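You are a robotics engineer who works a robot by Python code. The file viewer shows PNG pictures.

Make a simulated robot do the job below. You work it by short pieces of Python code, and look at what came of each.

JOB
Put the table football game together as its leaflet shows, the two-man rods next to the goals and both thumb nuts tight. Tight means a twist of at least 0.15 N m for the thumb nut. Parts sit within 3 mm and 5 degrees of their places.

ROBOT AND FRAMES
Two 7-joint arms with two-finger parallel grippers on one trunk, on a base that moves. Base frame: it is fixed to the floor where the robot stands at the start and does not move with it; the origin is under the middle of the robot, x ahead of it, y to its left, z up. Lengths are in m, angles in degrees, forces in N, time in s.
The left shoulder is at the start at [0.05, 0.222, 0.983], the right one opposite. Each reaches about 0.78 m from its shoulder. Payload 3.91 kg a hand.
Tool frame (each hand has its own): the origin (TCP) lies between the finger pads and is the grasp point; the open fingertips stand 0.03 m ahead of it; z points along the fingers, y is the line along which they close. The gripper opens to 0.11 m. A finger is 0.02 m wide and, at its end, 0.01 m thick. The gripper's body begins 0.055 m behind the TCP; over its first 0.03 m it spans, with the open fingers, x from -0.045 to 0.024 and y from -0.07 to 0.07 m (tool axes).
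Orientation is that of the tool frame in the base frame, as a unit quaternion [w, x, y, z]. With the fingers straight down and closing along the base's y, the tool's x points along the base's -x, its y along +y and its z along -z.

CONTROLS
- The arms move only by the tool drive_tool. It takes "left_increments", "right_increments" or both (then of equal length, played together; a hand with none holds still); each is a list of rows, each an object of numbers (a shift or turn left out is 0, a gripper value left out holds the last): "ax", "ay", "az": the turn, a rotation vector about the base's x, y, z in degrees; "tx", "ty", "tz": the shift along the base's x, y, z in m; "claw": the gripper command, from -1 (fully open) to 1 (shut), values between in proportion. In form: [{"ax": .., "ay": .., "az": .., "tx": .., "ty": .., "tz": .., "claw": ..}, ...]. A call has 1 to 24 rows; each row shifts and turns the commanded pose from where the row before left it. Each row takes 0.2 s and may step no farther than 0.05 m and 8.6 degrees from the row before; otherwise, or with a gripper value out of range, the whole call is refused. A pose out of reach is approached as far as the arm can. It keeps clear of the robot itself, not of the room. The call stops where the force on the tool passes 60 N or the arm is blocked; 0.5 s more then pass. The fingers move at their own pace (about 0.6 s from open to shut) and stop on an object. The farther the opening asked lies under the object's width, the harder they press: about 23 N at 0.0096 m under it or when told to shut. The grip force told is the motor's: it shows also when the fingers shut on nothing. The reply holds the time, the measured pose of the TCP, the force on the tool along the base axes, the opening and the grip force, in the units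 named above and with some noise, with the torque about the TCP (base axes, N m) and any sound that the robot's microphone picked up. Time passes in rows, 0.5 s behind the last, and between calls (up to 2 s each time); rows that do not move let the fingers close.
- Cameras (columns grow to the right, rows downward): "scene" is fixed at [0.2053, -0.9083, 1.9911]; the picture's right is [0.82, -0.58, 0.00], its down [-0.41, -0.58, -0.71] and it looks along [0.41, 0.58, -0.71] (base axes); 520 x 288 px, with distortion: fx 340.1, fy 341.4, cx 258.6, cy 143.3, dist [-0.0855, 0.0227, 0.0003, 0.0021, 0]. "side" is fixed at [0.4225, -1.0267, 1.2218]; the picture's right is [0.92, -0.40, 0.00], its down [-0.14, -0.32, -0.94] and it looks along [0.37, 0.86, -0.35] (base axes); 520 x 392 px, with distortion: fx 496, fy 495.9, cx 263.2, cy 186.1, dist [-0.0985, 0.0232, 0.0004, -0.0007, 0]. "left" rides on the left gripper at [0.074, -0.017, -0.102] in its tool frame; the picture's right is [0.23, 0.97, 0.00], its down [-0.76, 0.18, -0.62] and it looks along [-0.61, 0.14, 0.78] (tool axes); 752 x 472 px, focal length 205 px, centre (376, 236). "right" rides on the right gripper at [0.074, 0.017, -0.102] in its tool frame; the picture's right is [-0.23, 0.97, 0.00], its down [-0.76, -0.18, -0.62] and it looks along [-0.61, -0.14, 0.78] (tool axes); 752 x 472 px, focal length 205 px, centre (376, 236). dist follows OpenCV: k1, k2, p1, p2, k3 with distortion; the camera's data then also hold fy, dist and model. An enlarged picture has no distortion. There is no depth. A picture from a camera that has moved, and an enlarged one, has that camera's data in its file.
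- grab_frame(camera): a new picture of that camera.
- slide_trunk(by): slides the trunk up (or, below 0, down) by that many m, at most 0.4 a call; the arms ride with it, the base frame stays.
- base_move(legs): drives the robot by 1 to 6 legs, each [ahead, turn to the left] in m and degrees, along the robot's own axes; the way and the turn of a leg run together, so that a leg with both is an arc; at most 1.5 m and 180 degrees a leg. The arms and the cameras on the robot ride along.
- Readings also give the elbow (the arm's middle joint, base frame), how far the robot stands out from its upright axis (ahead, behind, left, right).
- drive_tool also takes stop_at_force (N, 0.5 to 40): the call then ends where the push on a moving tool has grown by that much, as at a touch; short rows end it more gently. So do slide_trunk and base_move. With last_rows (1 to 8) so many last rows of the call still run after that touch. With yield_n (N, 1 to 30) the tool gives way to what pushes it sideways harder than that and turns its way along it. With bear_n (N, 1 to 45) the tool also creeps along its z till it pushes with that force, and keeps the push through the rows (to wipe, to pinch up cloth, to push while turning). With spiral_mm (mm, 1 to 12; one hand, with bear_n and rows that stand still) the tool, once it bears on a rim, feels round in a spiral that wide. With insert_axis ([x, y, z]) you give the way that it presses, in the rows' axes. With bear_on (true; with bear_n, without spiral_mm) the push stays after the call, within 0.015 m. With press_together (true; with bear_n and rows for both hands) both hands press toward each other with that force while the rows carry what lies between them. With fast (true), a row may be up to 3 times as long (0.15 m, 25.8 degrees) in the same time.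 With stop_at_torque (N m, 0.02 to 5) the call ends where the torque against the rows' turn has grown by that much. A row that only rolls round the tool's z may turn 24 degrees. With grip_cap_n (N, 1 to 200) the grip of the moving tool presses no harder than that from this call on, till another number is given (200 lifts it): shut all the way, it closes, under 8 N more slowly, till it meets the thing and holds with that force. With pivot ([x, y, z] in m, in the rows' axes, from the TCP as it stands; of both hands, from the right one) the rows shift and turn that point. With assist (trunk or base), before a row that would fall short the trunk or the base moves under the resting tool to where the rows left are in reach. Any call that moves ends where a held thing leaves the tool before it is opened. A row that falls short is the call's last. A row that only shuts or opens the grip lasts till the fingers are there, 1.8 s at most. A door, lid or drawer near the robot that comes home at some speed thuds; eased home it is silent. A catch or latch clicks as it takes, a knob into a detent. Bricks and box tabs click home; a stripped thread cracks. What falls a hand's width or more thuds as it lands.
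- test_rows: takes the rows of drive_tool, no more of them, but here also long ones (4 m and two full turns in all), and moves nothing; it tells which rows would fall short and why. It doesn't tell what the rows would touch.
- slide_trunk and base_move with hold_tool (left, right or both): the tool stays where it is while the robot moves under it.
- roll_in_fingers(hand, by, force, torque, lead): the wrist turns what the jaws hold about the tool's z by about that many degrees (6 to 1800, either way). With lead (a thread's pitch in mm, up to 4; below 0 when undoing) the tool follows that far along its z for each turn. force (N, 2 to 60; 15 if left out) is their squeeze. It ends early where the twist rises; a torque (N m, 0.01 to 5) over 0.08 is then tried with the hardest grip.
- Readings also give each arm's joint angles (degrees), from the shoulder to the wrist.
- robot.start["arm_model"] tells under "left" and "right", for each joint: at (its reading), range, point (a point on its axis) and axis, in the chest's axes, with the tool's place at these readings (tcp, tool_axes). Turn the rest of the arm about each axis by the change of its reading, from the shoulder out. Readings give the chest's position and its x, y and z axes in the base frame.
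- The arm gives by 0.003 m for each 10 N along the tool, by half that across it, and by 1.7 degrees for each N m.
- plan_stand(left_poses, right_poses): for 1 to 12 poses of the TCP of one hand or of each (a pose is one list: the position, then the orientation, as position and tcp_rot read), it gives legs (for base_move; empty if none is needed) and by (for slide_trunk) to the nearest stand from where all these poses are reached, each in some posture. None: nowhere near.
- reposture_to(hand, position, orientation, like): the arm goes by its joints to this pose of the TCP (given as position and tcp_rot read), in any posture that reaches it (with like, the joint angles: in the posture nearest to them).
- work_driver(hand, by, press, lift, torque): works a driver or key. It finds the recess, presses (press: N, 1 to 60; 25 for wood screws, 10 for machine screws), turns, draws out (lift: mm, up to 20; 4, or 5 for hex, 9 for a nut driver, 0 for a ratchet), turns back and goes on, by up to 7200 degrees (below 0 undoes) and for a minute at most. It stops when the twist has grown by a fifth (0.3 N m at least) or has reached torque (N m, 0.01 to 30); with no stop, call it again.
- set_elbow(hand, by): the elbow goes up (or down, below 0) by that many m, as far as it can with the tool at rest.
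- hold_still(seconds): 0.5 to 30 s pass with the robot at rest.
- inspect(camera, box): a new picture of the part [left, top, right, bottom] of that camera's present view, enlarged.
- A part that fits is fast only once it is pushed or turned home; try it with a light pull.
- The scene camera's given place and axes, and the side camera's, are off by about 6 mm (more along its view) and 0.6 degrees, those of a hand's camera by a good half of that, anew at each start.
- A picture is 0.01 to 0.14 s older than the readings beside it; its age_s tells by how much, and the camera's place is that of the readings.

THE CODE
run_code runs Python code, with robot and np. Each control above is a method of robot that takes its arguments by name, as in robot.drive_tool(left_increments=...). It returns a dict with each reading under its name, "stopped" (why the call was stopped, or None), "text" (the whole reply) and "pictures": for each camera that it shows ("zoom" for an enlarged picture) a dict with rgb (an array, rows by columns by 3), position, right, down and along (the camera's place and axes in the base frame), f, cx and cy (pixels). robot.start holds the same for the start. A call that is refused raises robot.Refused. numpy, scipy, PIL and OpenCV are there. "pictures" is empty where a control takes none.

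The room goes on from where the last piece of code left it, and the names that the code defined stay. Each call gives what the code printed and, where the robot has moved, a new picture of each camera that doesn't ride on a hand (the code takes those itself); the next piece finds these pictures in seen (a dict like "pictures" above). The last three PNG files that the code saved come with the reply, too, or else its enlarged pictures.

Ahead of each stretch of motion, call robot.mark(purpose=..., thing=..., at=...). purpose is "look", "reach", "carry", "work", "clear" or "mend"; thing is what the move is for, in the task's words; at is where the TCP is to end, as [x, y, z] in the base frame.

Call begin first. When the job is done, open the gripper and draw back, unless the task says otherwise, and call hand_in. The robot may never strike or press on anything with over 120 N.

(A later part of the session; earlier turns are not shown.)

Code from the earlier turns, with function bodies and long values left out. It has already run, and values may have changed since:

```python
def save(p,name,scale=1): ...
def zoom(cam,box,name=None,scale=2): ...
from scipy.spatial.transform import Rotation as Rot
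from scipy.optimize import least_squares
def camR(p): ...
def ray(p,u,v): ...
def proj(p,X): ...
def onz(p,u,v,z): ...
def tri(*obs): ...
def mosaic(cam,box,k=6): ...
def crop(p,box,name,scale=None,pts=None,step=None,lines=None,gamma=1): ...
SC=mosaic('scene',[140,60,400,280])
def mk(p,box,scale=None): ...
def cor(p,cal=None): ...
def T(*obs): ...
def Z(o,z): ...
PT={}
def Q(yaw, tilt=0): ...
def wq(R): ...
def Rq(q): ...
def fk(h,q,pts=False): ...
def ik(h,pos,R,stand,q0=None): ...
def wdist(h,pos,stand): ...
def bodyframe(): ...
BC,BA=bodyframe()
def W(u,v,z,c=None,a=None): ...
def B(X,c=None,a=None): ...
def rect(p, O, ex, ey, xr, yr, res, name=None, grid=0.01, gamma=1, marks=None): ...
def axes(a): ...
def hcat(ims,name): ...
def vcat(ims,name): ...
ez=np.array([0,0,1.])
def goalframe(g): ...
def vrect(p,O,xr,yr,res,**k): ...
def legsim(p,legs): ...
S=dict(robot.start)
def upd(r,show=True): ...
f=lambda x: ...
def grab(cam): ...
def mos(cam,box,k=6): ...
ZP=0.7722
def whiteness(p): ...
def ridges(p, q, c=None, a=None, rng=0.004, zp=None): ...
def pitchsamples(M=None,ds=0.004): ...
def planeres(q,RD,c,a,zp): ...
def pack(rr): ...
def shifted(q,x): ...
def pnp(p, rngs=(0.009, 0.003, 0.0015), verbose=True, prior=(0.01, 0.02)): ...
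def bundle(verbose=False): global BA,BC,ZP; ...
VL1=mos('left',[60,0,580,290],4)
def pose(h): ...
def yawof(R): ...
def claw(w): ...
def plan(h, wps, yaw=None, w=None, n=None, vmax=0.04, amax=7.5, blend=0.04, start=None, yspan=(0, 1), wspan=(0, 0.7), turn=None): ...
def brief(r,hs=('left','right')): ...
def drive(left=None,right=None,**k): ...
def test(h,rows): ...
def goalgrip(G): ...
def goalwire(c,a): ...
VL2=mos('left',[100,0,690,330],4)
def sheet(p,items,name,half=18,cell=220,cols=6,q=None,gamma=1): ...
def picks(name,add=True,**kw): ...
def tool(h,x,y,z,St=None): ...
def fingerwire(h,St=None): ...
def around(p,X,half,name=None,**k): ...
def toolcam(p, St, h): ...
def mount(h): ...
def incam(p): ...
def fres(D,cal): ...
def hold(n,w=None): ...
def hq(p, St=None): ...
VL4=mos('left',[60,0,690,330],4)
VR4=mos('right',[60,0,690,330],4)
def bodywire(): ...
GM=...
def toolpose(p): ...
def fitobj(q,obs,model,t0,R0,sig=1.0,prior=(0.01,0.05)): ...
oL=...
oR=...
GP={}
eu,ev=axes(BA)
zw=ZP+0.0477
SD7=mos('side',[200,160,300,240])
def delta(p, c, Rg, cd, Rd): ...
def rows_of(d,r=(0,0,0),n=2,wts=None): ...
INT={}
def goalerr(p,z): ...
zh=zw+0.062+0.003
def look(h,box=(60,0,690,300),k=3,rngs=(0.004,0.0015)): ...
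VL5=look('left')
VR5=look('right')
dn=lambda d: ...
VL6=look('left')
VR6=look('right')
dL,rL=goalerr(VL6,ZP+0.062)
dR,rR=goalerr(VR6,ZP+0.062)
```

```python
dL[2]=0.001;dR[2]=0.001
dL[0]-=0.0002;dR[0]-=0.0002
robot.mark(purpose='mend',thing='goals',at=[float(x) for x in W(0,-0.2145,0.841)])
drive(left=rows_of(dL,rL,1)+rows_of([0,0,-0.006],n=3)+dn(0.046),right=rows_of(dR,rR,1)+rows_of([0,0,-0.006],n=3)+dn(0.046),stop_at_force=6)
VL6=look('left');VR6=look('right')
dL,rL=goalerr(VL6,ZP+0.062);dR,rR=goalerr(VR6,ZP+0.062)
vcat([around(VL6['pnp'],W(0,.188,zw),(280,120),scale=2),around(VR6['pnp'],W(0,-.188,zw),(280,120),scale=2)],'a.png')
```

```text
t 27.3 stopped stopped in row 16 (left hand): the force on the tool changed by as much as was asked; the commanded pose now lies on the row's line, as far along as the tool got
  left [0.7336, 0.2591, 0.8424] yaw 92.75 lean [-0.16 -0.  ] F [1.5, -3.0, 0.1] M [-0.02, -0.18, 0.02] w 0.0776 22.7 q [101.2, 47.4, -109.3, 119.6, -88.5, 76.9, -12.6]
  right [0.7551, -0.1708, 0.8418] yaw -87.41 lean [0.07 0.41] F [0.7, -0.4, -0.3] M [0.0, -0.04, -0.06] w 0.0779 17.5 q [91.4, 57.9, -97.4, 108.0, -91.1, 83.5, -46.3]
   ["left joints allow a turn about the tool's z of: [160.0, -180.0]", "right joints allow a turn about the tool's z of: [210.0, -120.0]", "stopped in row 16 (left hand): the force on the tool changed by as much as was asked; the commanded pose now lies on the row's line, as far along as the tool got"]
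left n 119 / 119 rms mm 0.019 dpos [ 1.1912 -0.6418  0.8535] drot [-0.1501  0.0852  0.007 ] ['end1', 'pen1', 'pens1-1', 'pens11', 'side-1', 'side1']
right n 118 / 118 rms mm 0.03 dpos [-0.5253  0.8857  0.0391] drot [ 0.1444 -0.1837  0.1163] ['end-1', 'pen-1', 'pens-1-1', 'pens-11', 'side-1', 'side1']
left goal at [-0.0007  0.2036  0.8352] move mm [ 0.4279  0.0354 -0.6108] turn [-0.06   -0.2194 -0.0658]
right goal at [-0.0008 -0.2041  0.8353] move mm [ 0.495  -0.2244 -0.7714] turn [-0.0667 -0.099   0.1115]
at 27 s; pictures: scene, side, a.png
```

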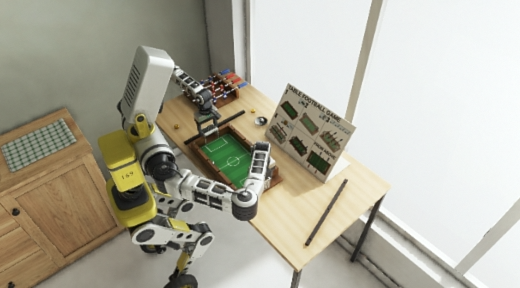

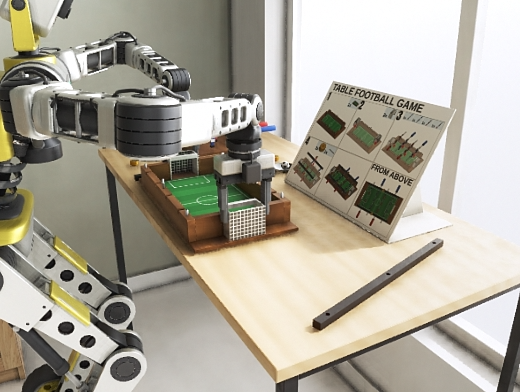

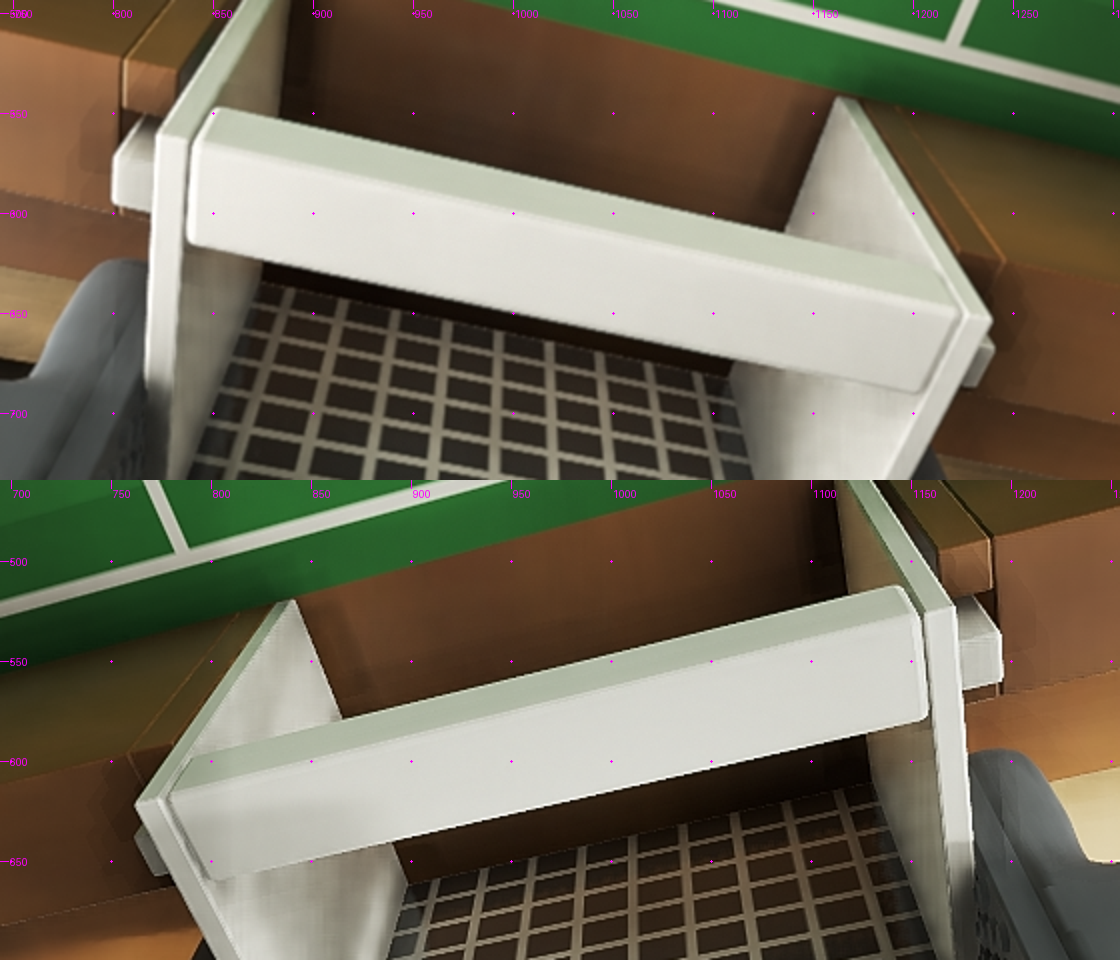

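```python
robot.mark(purpose='work',thing='goals',at=[float(x) for x in W(0,-0.2145,0.840)])
drive(left=rows_of([0.0003,0,-0.004],n=2)+hold(2),right=rows_of([0.0003,0,-0.004],n=2)+hold(2))
print(S['left_mean force'],S['right_mean force'])
VL6=look('left');VR6=look('right')
dL,rL=goalerr(VL6,ZP+0.062);dR,rR=goalerr(VR6,ZP+0.062)
vcat([around(VL6['pnp'],W(0,.188,zw),(280,120),scale=2),around(VR6['pnp'],W(0,-.188,zw),(280,120),scale=2)],'a.png')
```

```text
t 28.2 stopped None
  left [0.7334, 0.2591, 0.8422] yaw 92.84 lean [0.08 0.08] F [-0.7, -3.9, 8.7] M [0.02, -0.18, 0.07] w 0.0776 23.0 q [101.1, 47.4, -109.3, 119.5, -88.8, 76.8, -12.6]
  right [0.7551, -0.1708, 0.8414] yaw -87.49 lean [0.08 0.24] F [-1.0, -0.2, 6.4] M [-0.07, -0.19, -0.02] w 0.0779 17.2 q [91.2, 57.7, -97.4, 107.8, -91.2, 83.6, -46.4]
   ["left joints allow a turn about the tool's z of: [160.0, -180.0]", "right joints allow a turn about the tool's z of: [220.0, -120.0]"]
[0.01, -3.69, 8.6] [-0.89, 0.2, 6.01]
left n 119 / 119 rms mm 0.017 dpos [ 1.3222 -1.7457  1.181 ] drot [-0.0034  0.039  -0.1283] ['end1', 'pen1', 'pens1-1', 'pens11', 'side-1', 'side1']
right n 118 / 118 rms mm 0.032 dpos [ 0.821  -0.0128  0.2426] drot [ 0.1305 -0.1689  0.1561] ['end-1', 'pen-1', 'pens-1-1', 'pens-11', 'side-1', 'side1']
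left goal at [-0.0009  0.2036  0.835 ] move mm [ 0.6427 -0.0029 -0.3949] turn [-0.0162 -0.0121 -0.0616]
right goal at [-0.0007 -0.2041  0.835 ] move mm [ 0.4276 -0.2712 -0.4343] turn [ 0.1293 -0.109   0.0872]
at 28 s; pictures: scene, side, a.png
```

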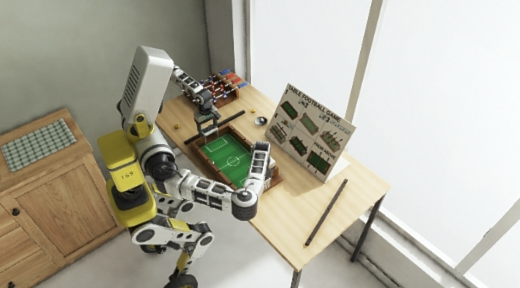

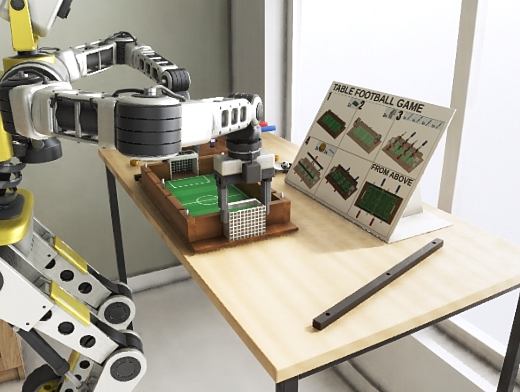

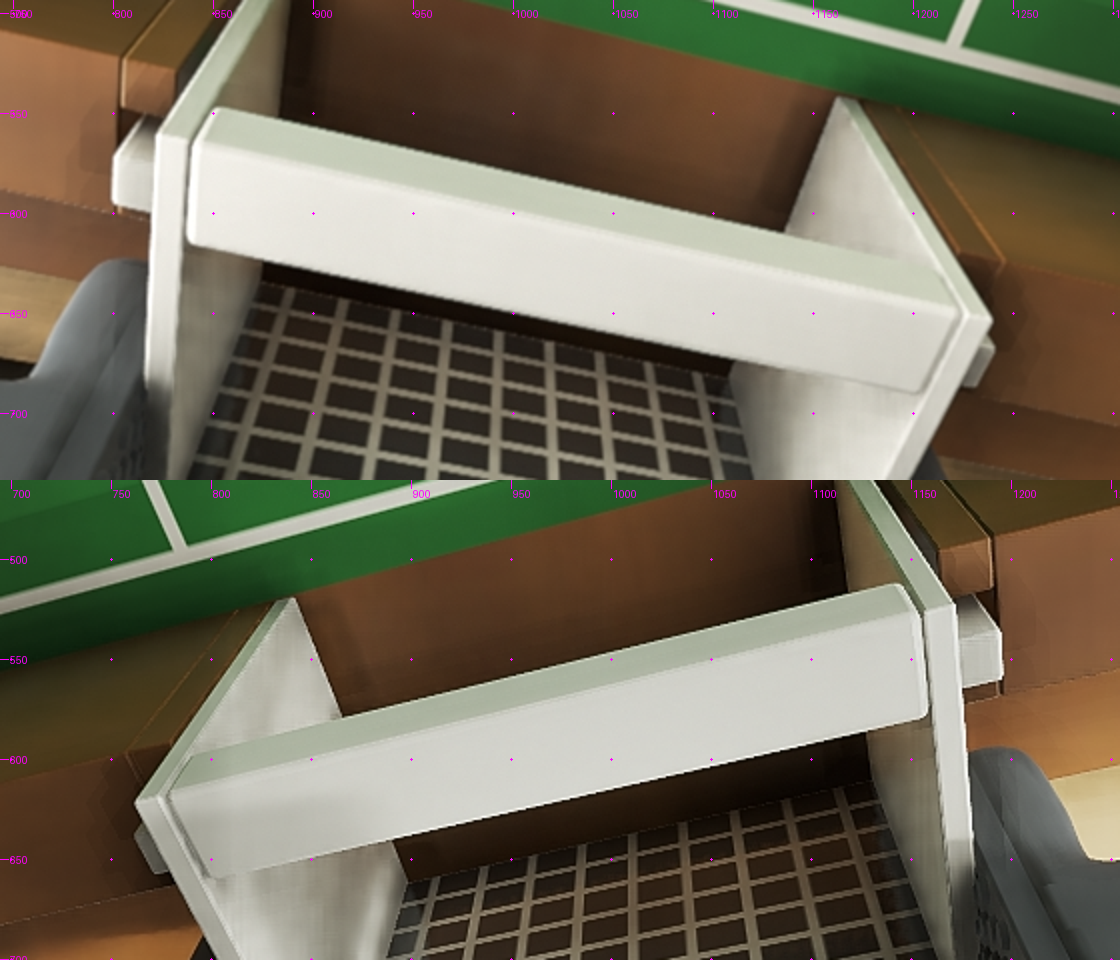

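```python
for p in (VL4,VR4,VL5,VR5):
    t,R=toolpose(p); print(p['cam'],(t-p['S'][p['cam']+'_position'])*1000,np.degrees((R*Rq(p['S'][p['cam']+'_tcp_rot']).inv()).as_rotvec()))
d=(PT['hA2']-PT['tA']+PT['hB3']-PT['tB']+PT['hC2']-PT['tC']+PT['hD3']-PT['tD'])
RA=np.degrees(np.arctan2(d[1],d[0]));print('rack',RA);ru,rv=axes(RA)
for k in PT:
    if k[0] in 'ht': print(k,PT[k],B(PT[k],PT['hB2'],RA))
O=PT['hC1']-0.010*ru;O[2]=PT['tC'][2]
O2=PT['hA1'].copy();O2[2]=PT['tA'][2]+0.009
hcat([rect(cor(VL2),O,-rv,ez,(-.02,.02),(-.045,.03),.0001,grid=.005),rect(cor(VL2),O+0.01*ru,-rv,ez,(-.02,.02),(-.045,.03),.0001,grid=.005),rect(cor(SC),O2,ru,rv,(-.025,.025),(-.03,.03),.0001,grid=.005)],'a.png')
z=zoom('side',[0,60,130,260]);z['cam']='side'
crop(cor(z),[100,0,420,392],'b.png',lines=[[[x,0.11,.7],[x,0.11,1.1]] for x in(0.35,0.40,0.45,0.5)]+[[[.3,0.11,zz],[.55,0.11,zz]] for zz in(0.8,0.85,0.9,.95,1.0)])
```

```text
left [0.5101 0.2411 0.6435] [ 0.0228  0.0694 -0.0078]
right [-0.8506 -0.4172 -0.3877] [-0.1334  0.0854 -0.0387]
left [ 0.5731 -0.2348  0.3931] [ 0.0692 -0.0857  0.0738]
right [ 0.1943 -0.2959 -0.383 ] [-0.0047  0.1572 -0.1978]
rack 4.702921482441958
hD1 [0.8562 0.6467 0.8298] [-0.0584  0.1192  0.8298]
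hD2 [0.9137 0.6508 0.8299] [-0.0007  0.1186  0.8299]
hD3 [0.9711 0.6555 0.8298] [0.0569 0.1186 0.8298]
hC1 [0.8828 0.5882 0.8298] [-0.0367  0.0588  0.8298]
hC2 [0.9541 0.5941 0.8298] [0.0349 0.0588 0.8298]
hB1 [0.8659 0.5269 0.8296] [-0.0585 -0.001   0.8296]
hB2 [0.9242 0.5327 0.8297] [0.     0.     0.8297]
hB3 [0.9812 0.5366 0.8297] [ 0.0572 -0.0008  0.8297]
hA1 [0.8928 0.4692 0.8297] [-0.0364 -0.0606  0.8297]
hA2 [0.9644 0.475  0.8297] [ 0.0354 -0.0608  0.8297]
tD [0.7754 0.6401 0.8146] [-0.1395  0.1192  0.8146]
tC [0.7798 0.5796 0.8148] [-0.14    0.0587  0.8148]
tB [0.7848 0.5202 0.8149] [-0.1399 -0.001   0.8149]
tA [0.7901 0.4603 0.8147] [-0.1396 -0.0611  0.8147]
at 28 s; pictures: a.png, b.png
```

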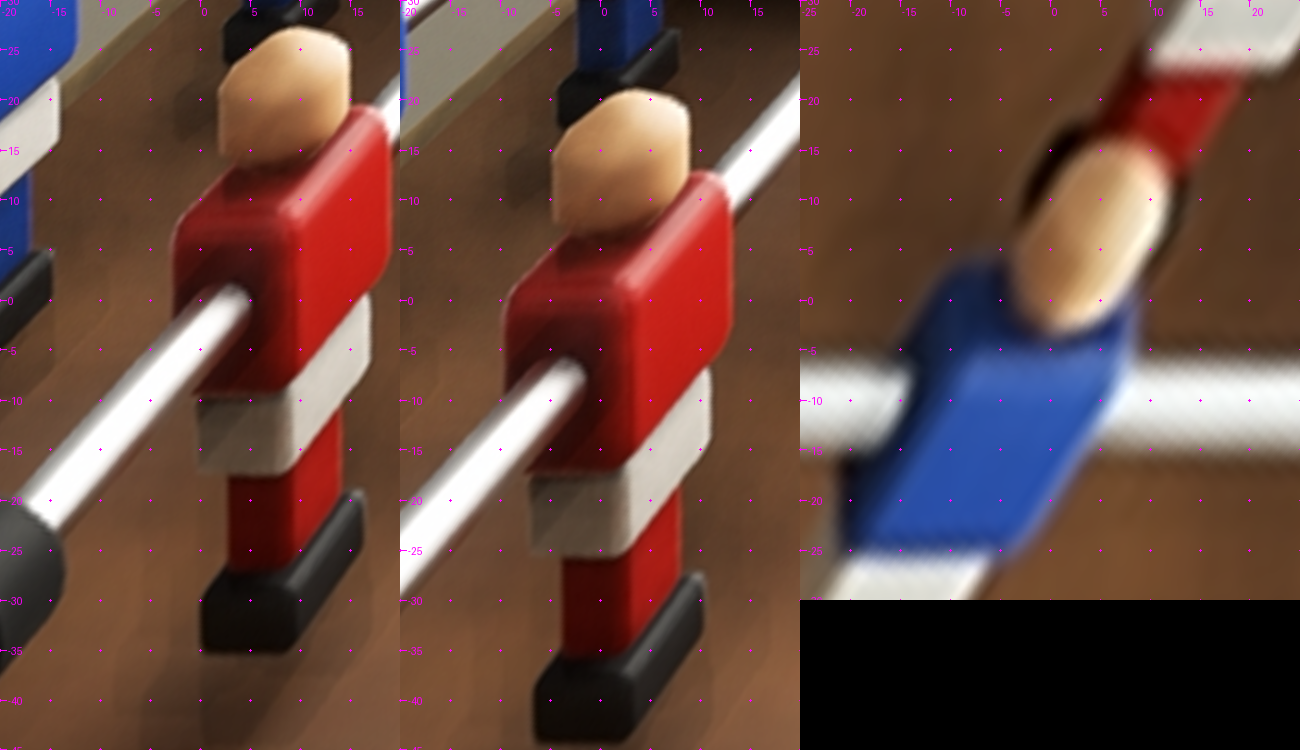

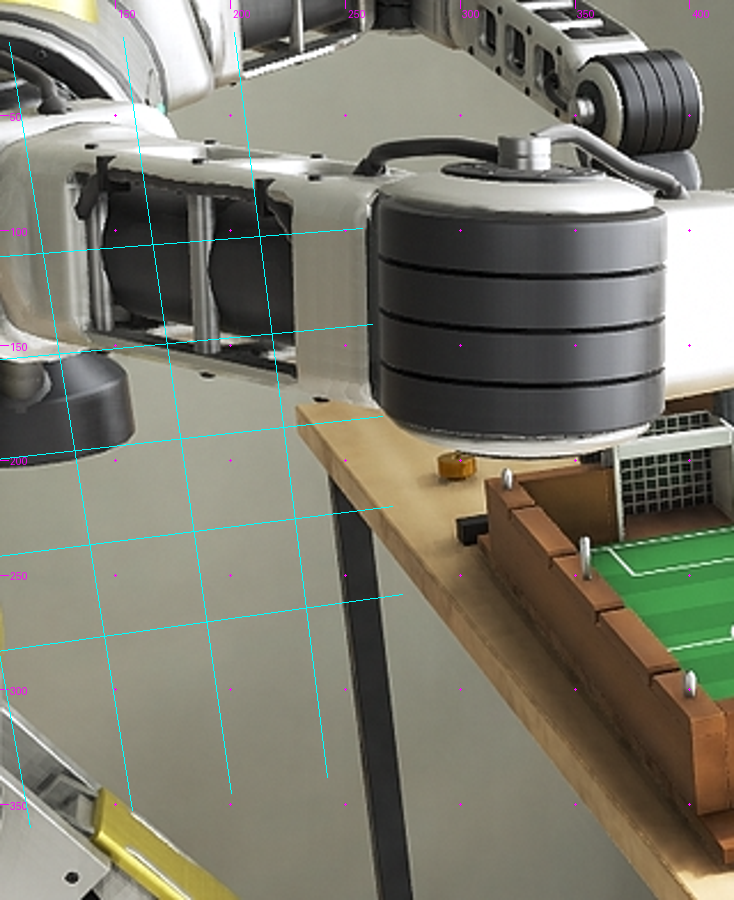

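```python
robot.mark(purpose='clear',thing='goals',at=[0.755,-0.171,0.92])
rel=rows_of([0,0,0.002],n=1)+hold(2,0.094)+rows_of([0,0,0.075],n=5,wts=[1,2,3,3,2])
drive(left=rel,right=rel)
robot.mark(purpose='reach',thing='two-man rod',at=[0.9644,0.475,0.835])
r=upd(robot.base_move(legs=[[0.08,0]]),False);brief(r);print(r['robot x, y, heading'],r['chest position'])
RC=PT['hB2']-0.0007*ru-0.0008*rv; RC[2]=0.8148
def rack(u,v,dz=0): return RC+u*ru+v*rv+dz*ez
RODS=dict(A=(-0.06,0.036),B=(0.0,0.0),C=(0.06,0.036),D=(0.12,0.0))
rd=PT['r1F']-PT['r1N'];yRail=np.degrees(np.arctan2(rd[1],rd[0]));print(PT['r1M'],yRail)
hov=rack(0.036,-0.06,0.072)
rowsL=plan('left',[hov+[0,0,0.03],hov],RA+180,w=0.034,n=16,blend=0.025,yspan=(0,0.92))
hovR=PT['r1M']+[0,0,0.085]
rowsR=plan('right',[hovR+[0,0,0.05],hovR],yRail-180,w=0.036,n=16,blend=0.04,yspan=(0,0.92))
test('left',rowsL);test('right',rowsR)
for nm,X,y in(('D',rack(0,0.12,0.02),RA+180),('C',rack(0.036,0.06,0.02),RA+180),('nut2',PT['nut2']+[0,0,0.02],180)): test('left',plan('left',[X],y,n=12))
test('right',plan('right',[PT['r1M']+[0,0,0.018]],yRail-180,n=12))
```

```text
t 30.5 stopped None
  left [0.7347, 0.2597, 0.9161] yaw 92.75 lean [-0.41  0.23] F [0.5, -0.1, -0.5] M [0.01, -0.02, 0.01] w 0.0939 0.0 q [108.4, 48.5, -102.7, 118.8, -78.5, 85.8, -14.8]
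  right [0.7565, -0.1691, 0.9154] yaw -87.49 lean [-0.33  0.48] F [0.1, 0.1, -0.3] M [-0.03, 0.01, 0.0] w 0.0939 0.0 q [98.1, 57.3, -91.9, 107.1, -83.8, 93.2, -46.6]
   ["left joints allow a turn about the tool's z of: [150.0, -190.0]", "right joints allow a turn about the tool's z of: [220.0, -120.0]"]
t 31.8 stopped None
  left [0.8156, 0.2543, 0.9154] yaw 92.75 lean [-0.41  0.23] F [-0.7, 0.5, 0.8] M [-0.03, 0.01, 0.0] w 0.0939 0.0 q [108.4, 48.4, -102.7, 118.8, -78.5, 85.8, -14.7]
  right [0.8364, -0.1747, 0.9152] yaw -87.41 lean [-0.33  0.48] F [0.4, 0.5, -1.0] M [0.01, -0.02, -0.01] w 0.0939 0.1 q [98.1, 57.3, -91.9, 107.1, -83.8, 93.3, -46.6]
[0.4261, 0.1099, -4.0] [0.4307, 0.1085, 1.0619]
[ 0.9254 -0.4218  0.7747] 20.83516093326271
left 16 every row is in reach
right 16 every row is in reach
left 12 every row is in reach
left 12 every row is in reach
left 12 every row is in reach
right 12 every row is in reach
at 32 s; pictures: scene, side
```

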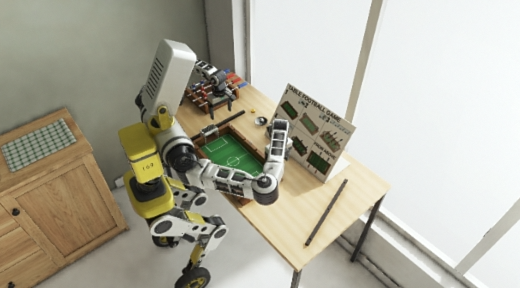

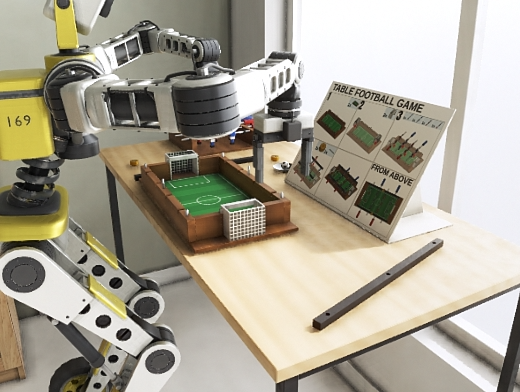

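```python
drive(left=rowsL,right=rowsR);print(hov,hovR)
def shot(h,box=(60,0,690,330),k=3):
    p=mos(h,list(box),k); p['S']=dict(S); t,R=mount(h); Rt=Rq(S[h+'_tcp_rot'])
    p['position']=np.array(S[h+'_position'])+Rt.apply(t); p['right'],p['down'],p['along']=Rt.apply(R)
    return p
VL7=shot('left')
def rodwire(c,a):
    e,_=axes(a); return [c-0.14*e,c+0.2*e]
crop(cor(VL7),[60,60,1950,1050],'a.png',lines=[rodwire(rack(0,v),RA) for v in(-.06,0,.06,.12)],pts=[PT[k] for k in PT if k[0]=='h'])
```

```text
t 35.3 stopped None
  left [0.9634, 0.4751, 0.8861] yaw -175.30 lean [-0.11 -0.12] F [0.8, -0.4, -0.1] M [-0.01, 0.02, -0.02] w 0.0342 0.1 q [102.8, 56.8, -107.5, 73.8, -81.3, 85.6, 24.2]
  right [0.9268, -0.4214, 0.8593] yaw -159.27 lean [0.11 0.02] F [0.1, 0.6, 0.6] M [0.02, 0.0, -0.01] w 0.0361 0.0 q [89.3, 52.7, -91.7, 47.4, -88.8, 87.8, -29.9]
   ["left joints allow a turn about the tool's z of: [190.0, -150.0]", "right joints allow a turn about the tool's z of: [200.0, -140.0]"]
[0.9643 0.475  0.8868] [ 0.9254 -0.4218  0.8597]
at 35 s; pictures: scene, side, a.png
```

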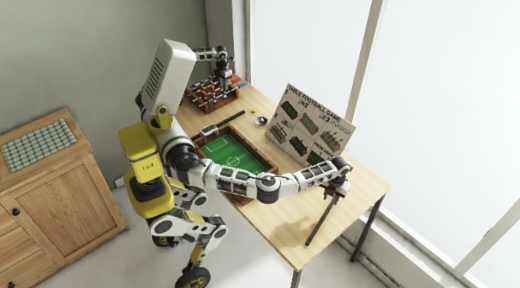

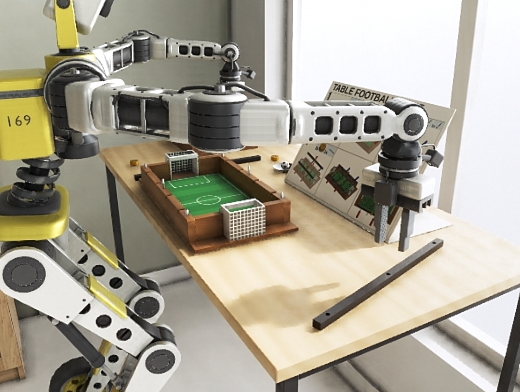

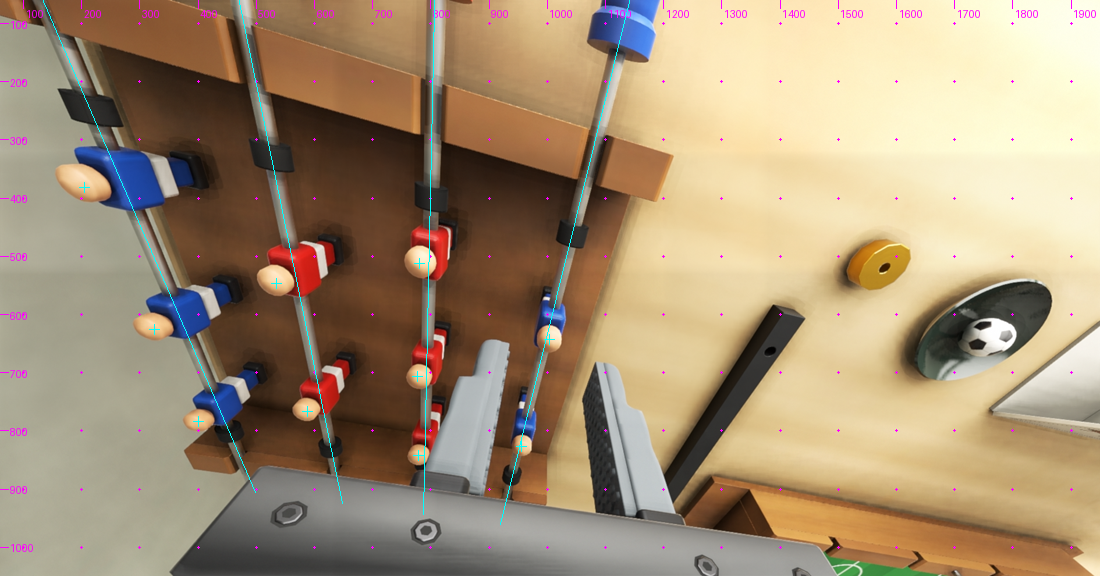

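```python
g=rack(0.036,-0.06,0.0205)
robot.mark(purpose='reach',thing='two-man rod',at=[float(x) for x in g])
drive(left=plan('left',[g],RA+180,n=5)+hold(1)+hold(2,0.0),grip_cap_n=7);print(g)
a=shot('left',(200,0,560,330),2);crop(cor(a),[40,40,760,700],'a.png',lines=[rodwire(rack(0,-.06),RA)])
```

```text
t 38.6 stopped None
  left [0.9666, 0.4749, 0.8349] yaw -175.30 lean [-0.11 -0.12] F [0.0, -0.1, 0.5] M [-0.02, 0.01, 0.01] w 0.0128 7.2 q [98.2, 55.7, -110.5, 72.5, -81.2, 78.5, 23.7]
   ["left joints allow a turn about the tool's z of: [190.0, -150.0]"]
[0.9643 0.475  0.8353]
at 39 s; pictures: scene, side, a.png
```

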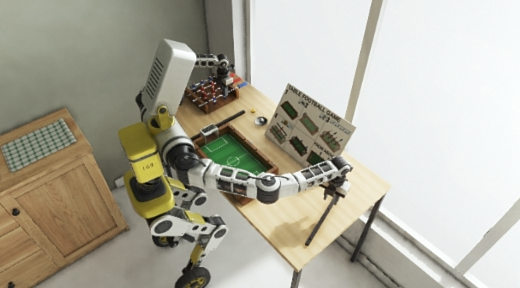

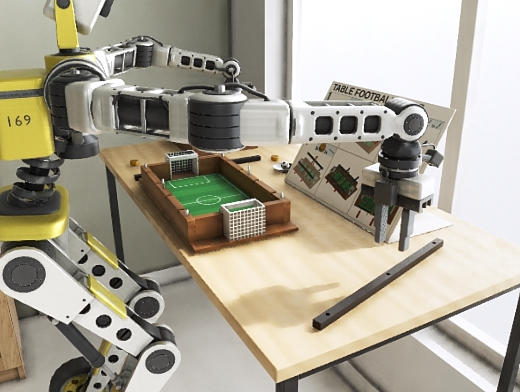

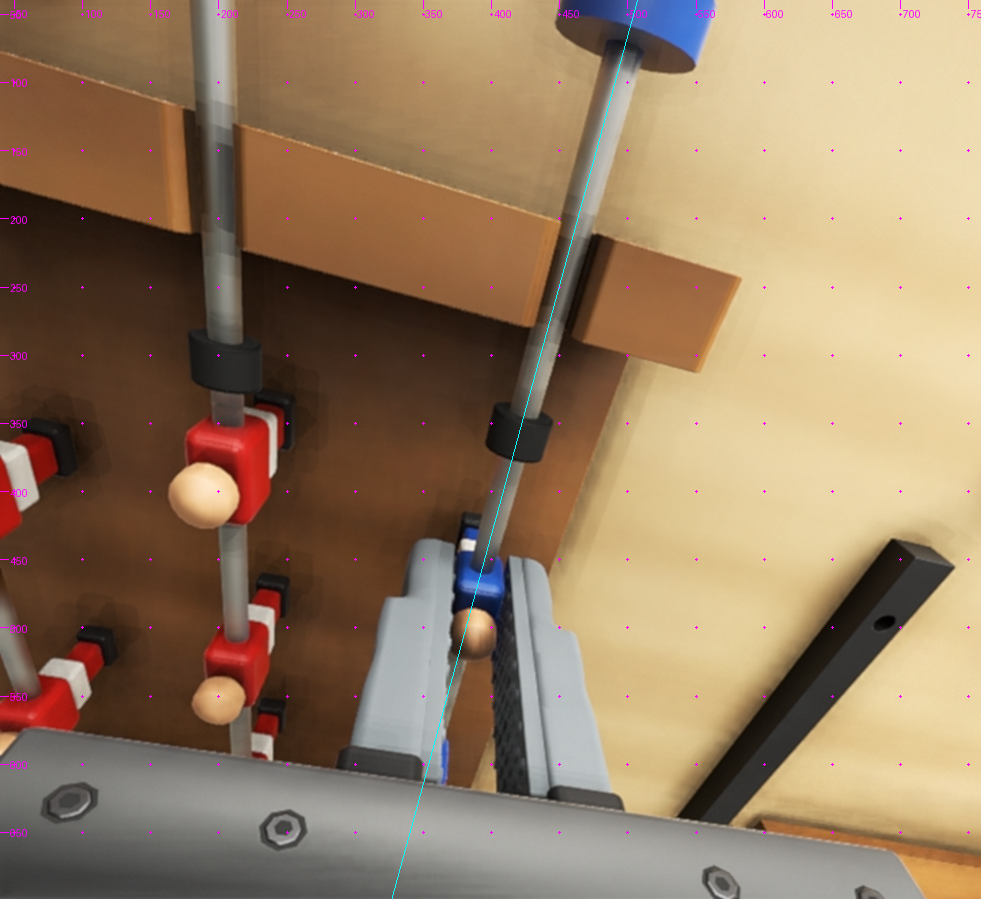

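```python
U0,V0=-0.0004,-0.0004
def carryrod(u,v,red):
    p=pose('left')[0]; t=W(U0+(-u if red else u),V0+v,0.850); up=np.array([p[0],p[1],0.915]); top=np.array([t[0],t[1],0.912])
    if red: mid=np.array([0.83,0.36,0.915])
    else: mid=np.array([t[0]+0.01,0.24,0.915])
    if red: rows=plan('left',[up,mid,top,t],BA,turn=-180,blend=[0.035,0.12,0.04],yspan=(0.1,0.88),amax=8.3)
    else: rows=plan('left',[up,mid,top,t],BA+180,blend=[0.035,0.12,0.04],yspan=(0.1,0.8),vmax=0.042)
    return rows,t
rowsL,t=carryrod(0.036,-0.135,False);test('left',rowsL);print(len(rowsL));print(np.cumsum([[r['tx'],r['ty'],r['tz']] for r in rowsL],0)+pose('left')[0])
```

```text
left 20 every row is in reach
20
[[ 0.9666  0.4749  0.8432]
 [ 0.9666  0.4749  0.868 ]
 [ 0.9611  0.4672  0.9068]
 [ 0.938   0.4352  0.915 ]
 [ 0.9139  0.4017  0.915 ]
 [ 0.8897  0.3682  0.915 ]
 [ 0.8656  0.3346  0.915 ]
 [ 0.8435  0.2997  0.915 ]
 [ 0.825   0.2627  0.9149]
 [ 0.8107  0.224   0.9147]
 [ 0.8007  0.1839  0.9144]
 [ 0.7951  0.1429  0.9141]
 [ 0.7932  0.1017  0.9137]
 [ 0.792   0.0603  0.9134]
 [ 0.7907  0.019   0.913 ]
 [ 0.7895 -0.0223  0.9126]
 [ 0.7882 -0.0635  0.9109]
 [ 0.7874 -0.089   0.8831]
 [ 0.7874 -0.0891  0.8583]
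 [ 0.7874 -0.0891  0.85  ]]
at 39 s; pictures: scene, side
```

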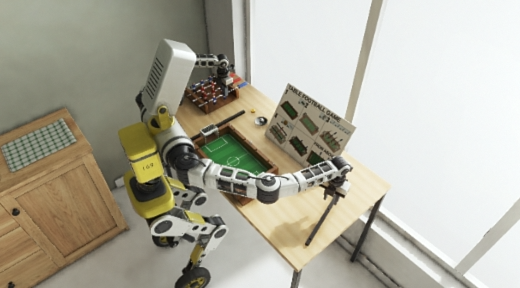

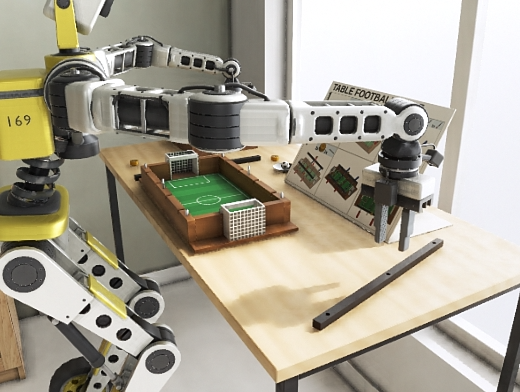

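```python
robot.mark(purpose='carry',thing='two-man rod',at=[float(t[0]),float(t[1]),0.835])
drive(left=hold(1)+rowsL,grip_cap_n=23);print(t)
VL8=look('left',(60,0,752,330),3)
tp,Rp=toolpose(VL8);print(tp,yawof(Rp),np.degrees(Rp.as_matrix()[:2,2]))
def slotwire():
    return [[W(U0+s*u,V0+v+dv,zw) for u in(.1,.116)] for s in(-1,1) for v in(-.135,-.045,.045,.135) for dv in(-.0055,.0055)]
crop(VL8['pnp'],[400,50,1800,1050],'a.png',lines=slotwire()+[[tp+Rp.apply([x,0,0.0202]) for x in(-.17,.11)]])
SD8=mos('side',[150,130,330,240]);crop(cor(SD8),[120,120,1200,780],'b.png',lines=slotwire()+[[tp+Rp.apply([x,0,0.0202]) for x in(-.176,.164)]])
```

```text
t 43.2 stopped None
  left [0.7878, -0.0868, 0.8499] yaw -177.14 lean [0.11 0.12] F [-0.3, -0.4, -1.2] M [0.01, 0.03, 0.0] w 0.0126 21.1 q [98.0, -18.7, -103.8, 68.5, -76.8, 78.0, 91.7]
   ["left joints allow a turn about the tool's z of: [260.0, -80.0]"]
[ 0.7874 -0.0891  0.85  ]
left n 253 / 253 rms mm 0.111 dpos [-0.2829 -1.2623  0.3427] drot [-0.0529  0.0232 -0.054 ] ['cir', 'end-1', 'end1', 'mid', 'pen-1', 'pen1', 'pens-1-1', 'pens-11', 'pens1-1', 'side-1', 'side1']
[ 0.7868 -0.087   0.85  ] -177.06957324578008 [0.1971 0.2938]
at 43 s; pictures: scene, side, a.png, b.png
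```

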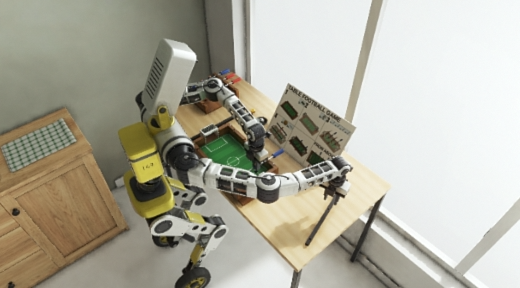

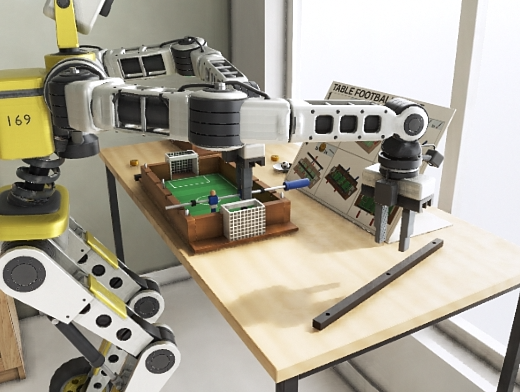

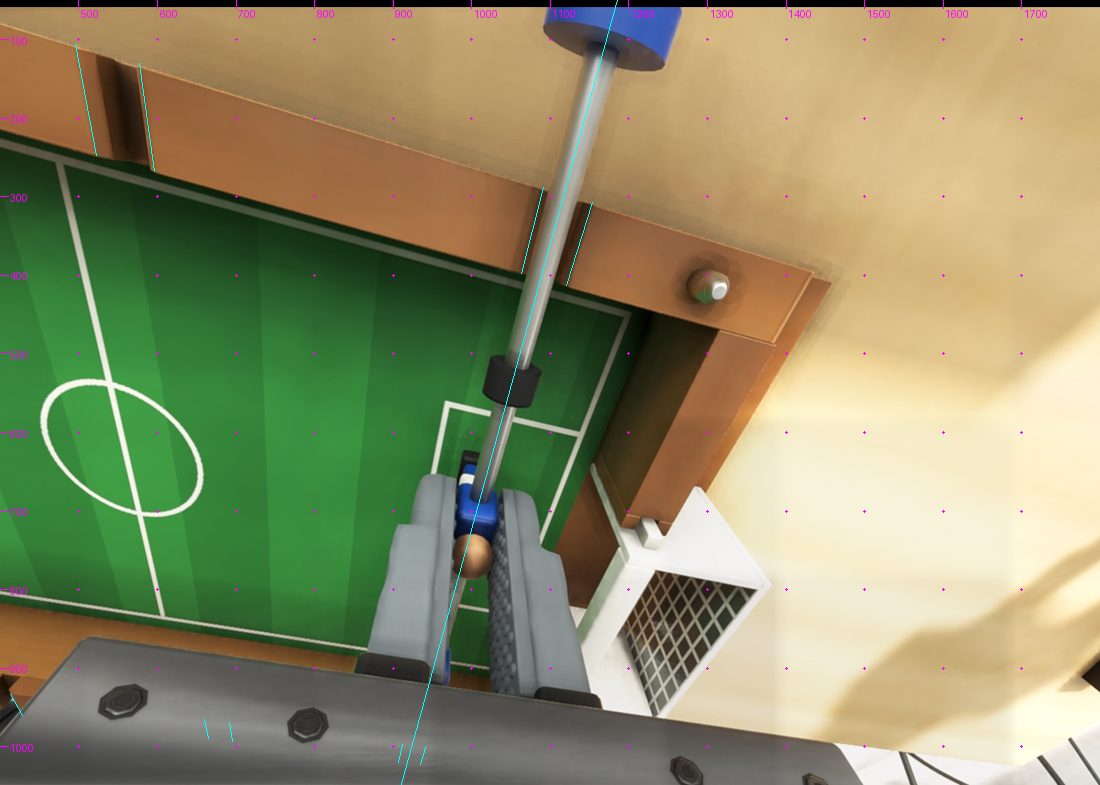

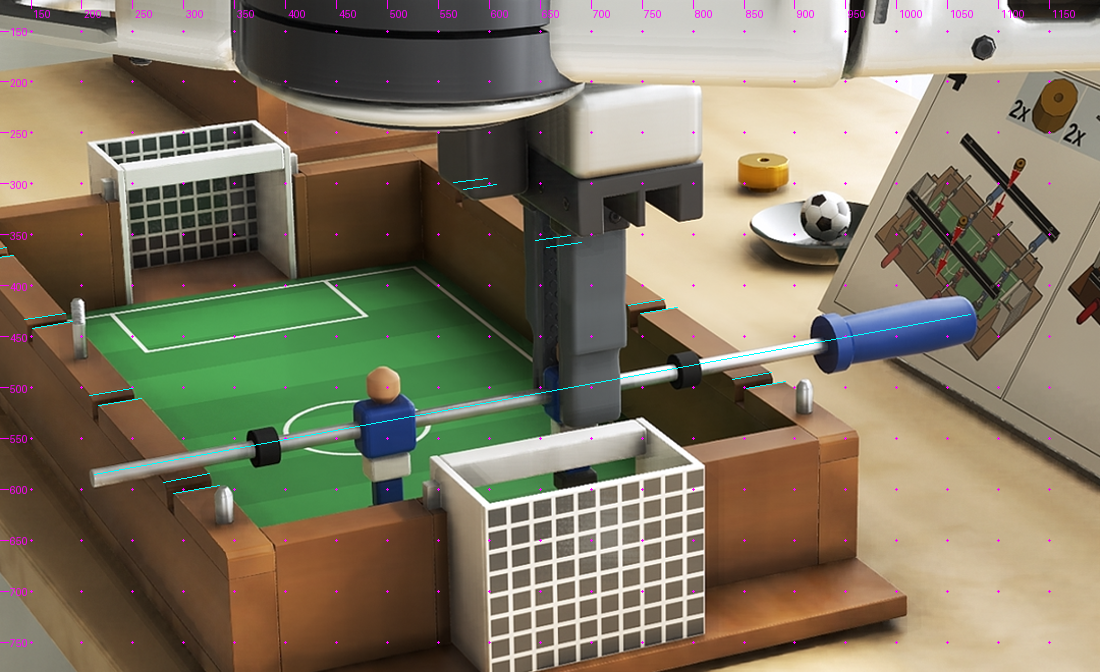

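```python
def roderr(p,u,v,red,yoff=0.0):
    t,R=toolpose(p); c=t+R.apply([-u,0,0.0202]); Rd=Q(BA+(0 if red else 180)-yoff)
    d,r=delta(p,c,R,W(U0,V0+v,0.8148),Rd); print('rod at',B(c),'ends v',[round(B(c+R.apply([x,0,0]))[1],4) for x in(-.108,.108)],'move',d*1000,r); return d,r
def lower(h,d,r,first=0.003,extra=0.002,f=4,**k):
    rest=-d[2]-first+extra
    return drive(**{h:rows_of([d[0],d[1],-first],r,2)+rows_of([0,0,-rest],n=int(np.ceil(rest/0.003)))},stop_at_force=f,**k)
d,r=roderr(VL8,0.038,-0.135,False)
lower('left',d,r)
VL9=look('left',(60,0,752,330),3);d,r=roderr(VL9,0.038,-0.135,False)
crop(VL9['pnp'],[600,50,1600,950],'a.png',lines=slotwire())
SD8=mos('side',[150,160,330,240]);crop(cor(SD8),[120,120,1200,600],'b.png',lines=[rodwire(W(U0,V0-.135,0.8148),BA)])
```

```text
rod at [-0.0028 -0.1332  0.8296] ends v [np.float64(-0.1333), np.float64(-0.1332)] move [  2.5906  -1.9719 -14.9886] [-0.2938  0.1972 -0.0338]
t 44.8 stopped stopped in row 6 (left hand): the force on the tool changed by as much as was asked; the commanded pose now lies on the row's line, as far along as the tool got
  left [0.7891, -0.0902, 0.8417] yaw -177.02 lean [-0.34 -0.01] F [-0.8, 2.7, -1.9] M [0.05, 0.1, 0.13] w 0.0126 20.7 q [96.7, -19.5, -104.3, 66.5, -76.9, 77.5, 90.8]
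   ["left joints allow a turn about the tool's z of: [260.0, -80.0]", "stopped in row 6 (left hand): the force on the tool changed by as much as was asked; the commanded pose now lies on the row's line, as far along as the tool got"]
left n 210 / 210 rms mm 0.117 dpos [ 0.5158 -0.3204  0.04  ] drot [-0.122  -0.0134  0.0085] ['cir', 'end-1', 'mid', 'pen-1', 'pen1', 'pens-1-1', 'pens-11', 'pens1-1', 'side-1', 'side1']
rod at [-0.001  -0.137   0.8218] ends v [np.float64(-0.1375), np.float64(-0.1366)] move [ 0.4575  1.5356 -6.8279] [-0.0866 -0.3283 -0.2514]
at 45 s; pictures: scene, side, a.png, b.png
```

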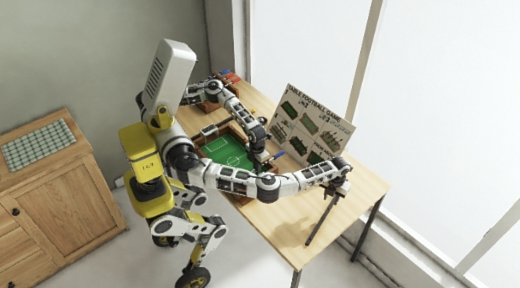

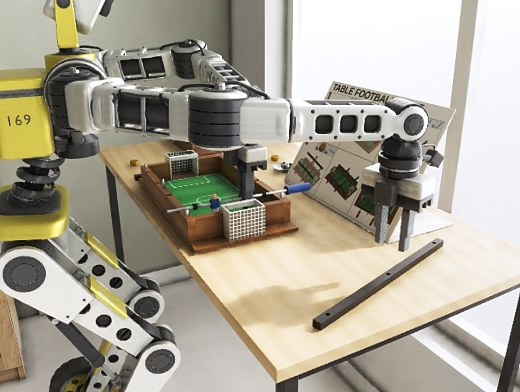

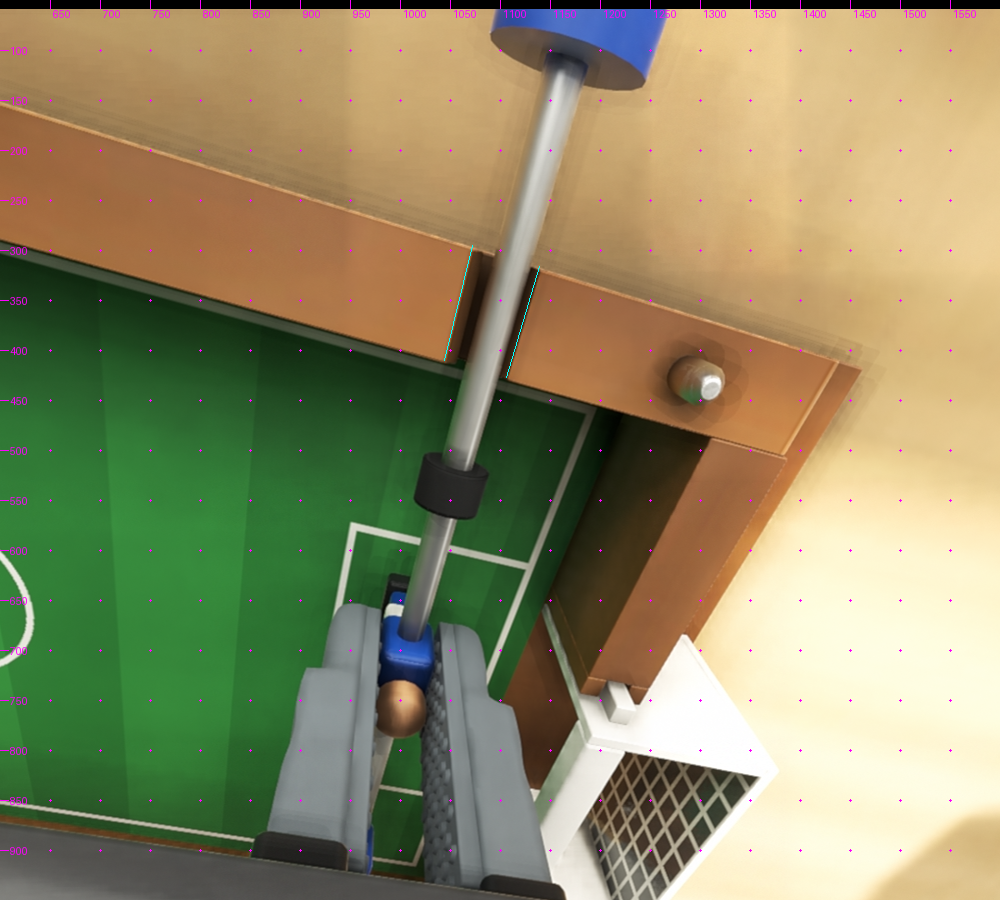

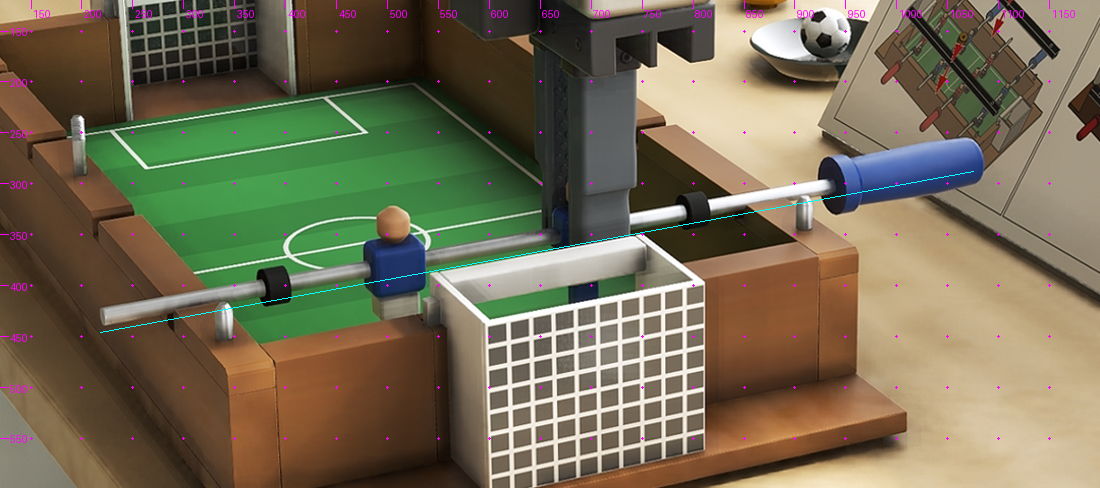

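```python
drive(left=rows_of([d[0],d[1]*0.9,0],r*[1,0.5,1],1))
VL9=look('left',(60,0,752,330),3);d,r=roderr(VL9,0.038,-0.135,False)
drive(left=rows_of([0,0,d[2]-0.0015],n=4),stop_at_force=6,yield_n=2)
VL9=look('left',(60,0,752,330),3);d,r=roderr(VL9,0.038,-0.135,False)
crop(VL9['pnp'],[600,50,1600,950],'a.png',lines=slotwire())
SD8=mos('side',[150,160,330,240]);crop(cor(SD8),[120,120,1200,600],'b.png',lines=[rodwire(W(U0,V0-.135,0.8148),BA)])
```

```text
t 45.3 stopped None
  left [0.789, -0.091, 0.8429] yaw -177.25 lean [ 0.01 -0.34] F [0.1, -0.9, -0.1] M [-0.01, 0.04, 0.04] w 0.0126 20.6 q [96.9, -19.2, -104.3, 67.2, -77.3, 77.1, 90.8]
   ["left joints allow a turn about the tool's z of: [260.0, -80.0]"]
left n 210 / 210 rms mm 0.118 dpos [ 1.4762 -1.2731 -0.2539] drot [-0.2012 -0.0965 -0.193 ] ['cir', 'end-1', 'mid', 'pen-1', 'pen1', 'pens-1-1', 'pens-11', 'pens1-1', 'side-1', 'side1']
rod at [-0.0012 -0.1373  0.8225] ends v [np.float64(-0.1371), np.float64(-0.1375)] move [ 0.7306  1.8745 -7.6229] [ 0.2603 -0.0568  0.1061]
t 46.3 stopped None
  left [0.788, -0.0891, 0.8359] yaw -177.25 lean [-0.11 -0.35] F [1.1, -0.1, 4.2] M [-0.01, 0.17, -0.01] w 0.0126 20.6 q [96.2, -19.2, -104.9, 67.2, -77.7, 76.5, 90.9]
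   ["left joints allow a turn about the tool's z of: [260.0, -80.0]"]
left n 172 / 172 rms mm 0.126 dpos [ 0.7284 -0.5903  0.1818] drot [-0.0643 -0.0282  0.0107] ['cir', 'end-1', 'mid', 'pen-1', 'pen1', 'pens-1-1', 'pens-11', 'pens1-1', 'side-1', 'side1']
rod at [-0.0011 -0.136   0.8158] ends v [np.float64(-0.1358), np.float64(-0.1362)] move [ 0.6776  0.62   -0.9689] [ 0.2292 -0.0005  0.0983]
at 46 s; pictures: scene, side, a.png, b.png
```

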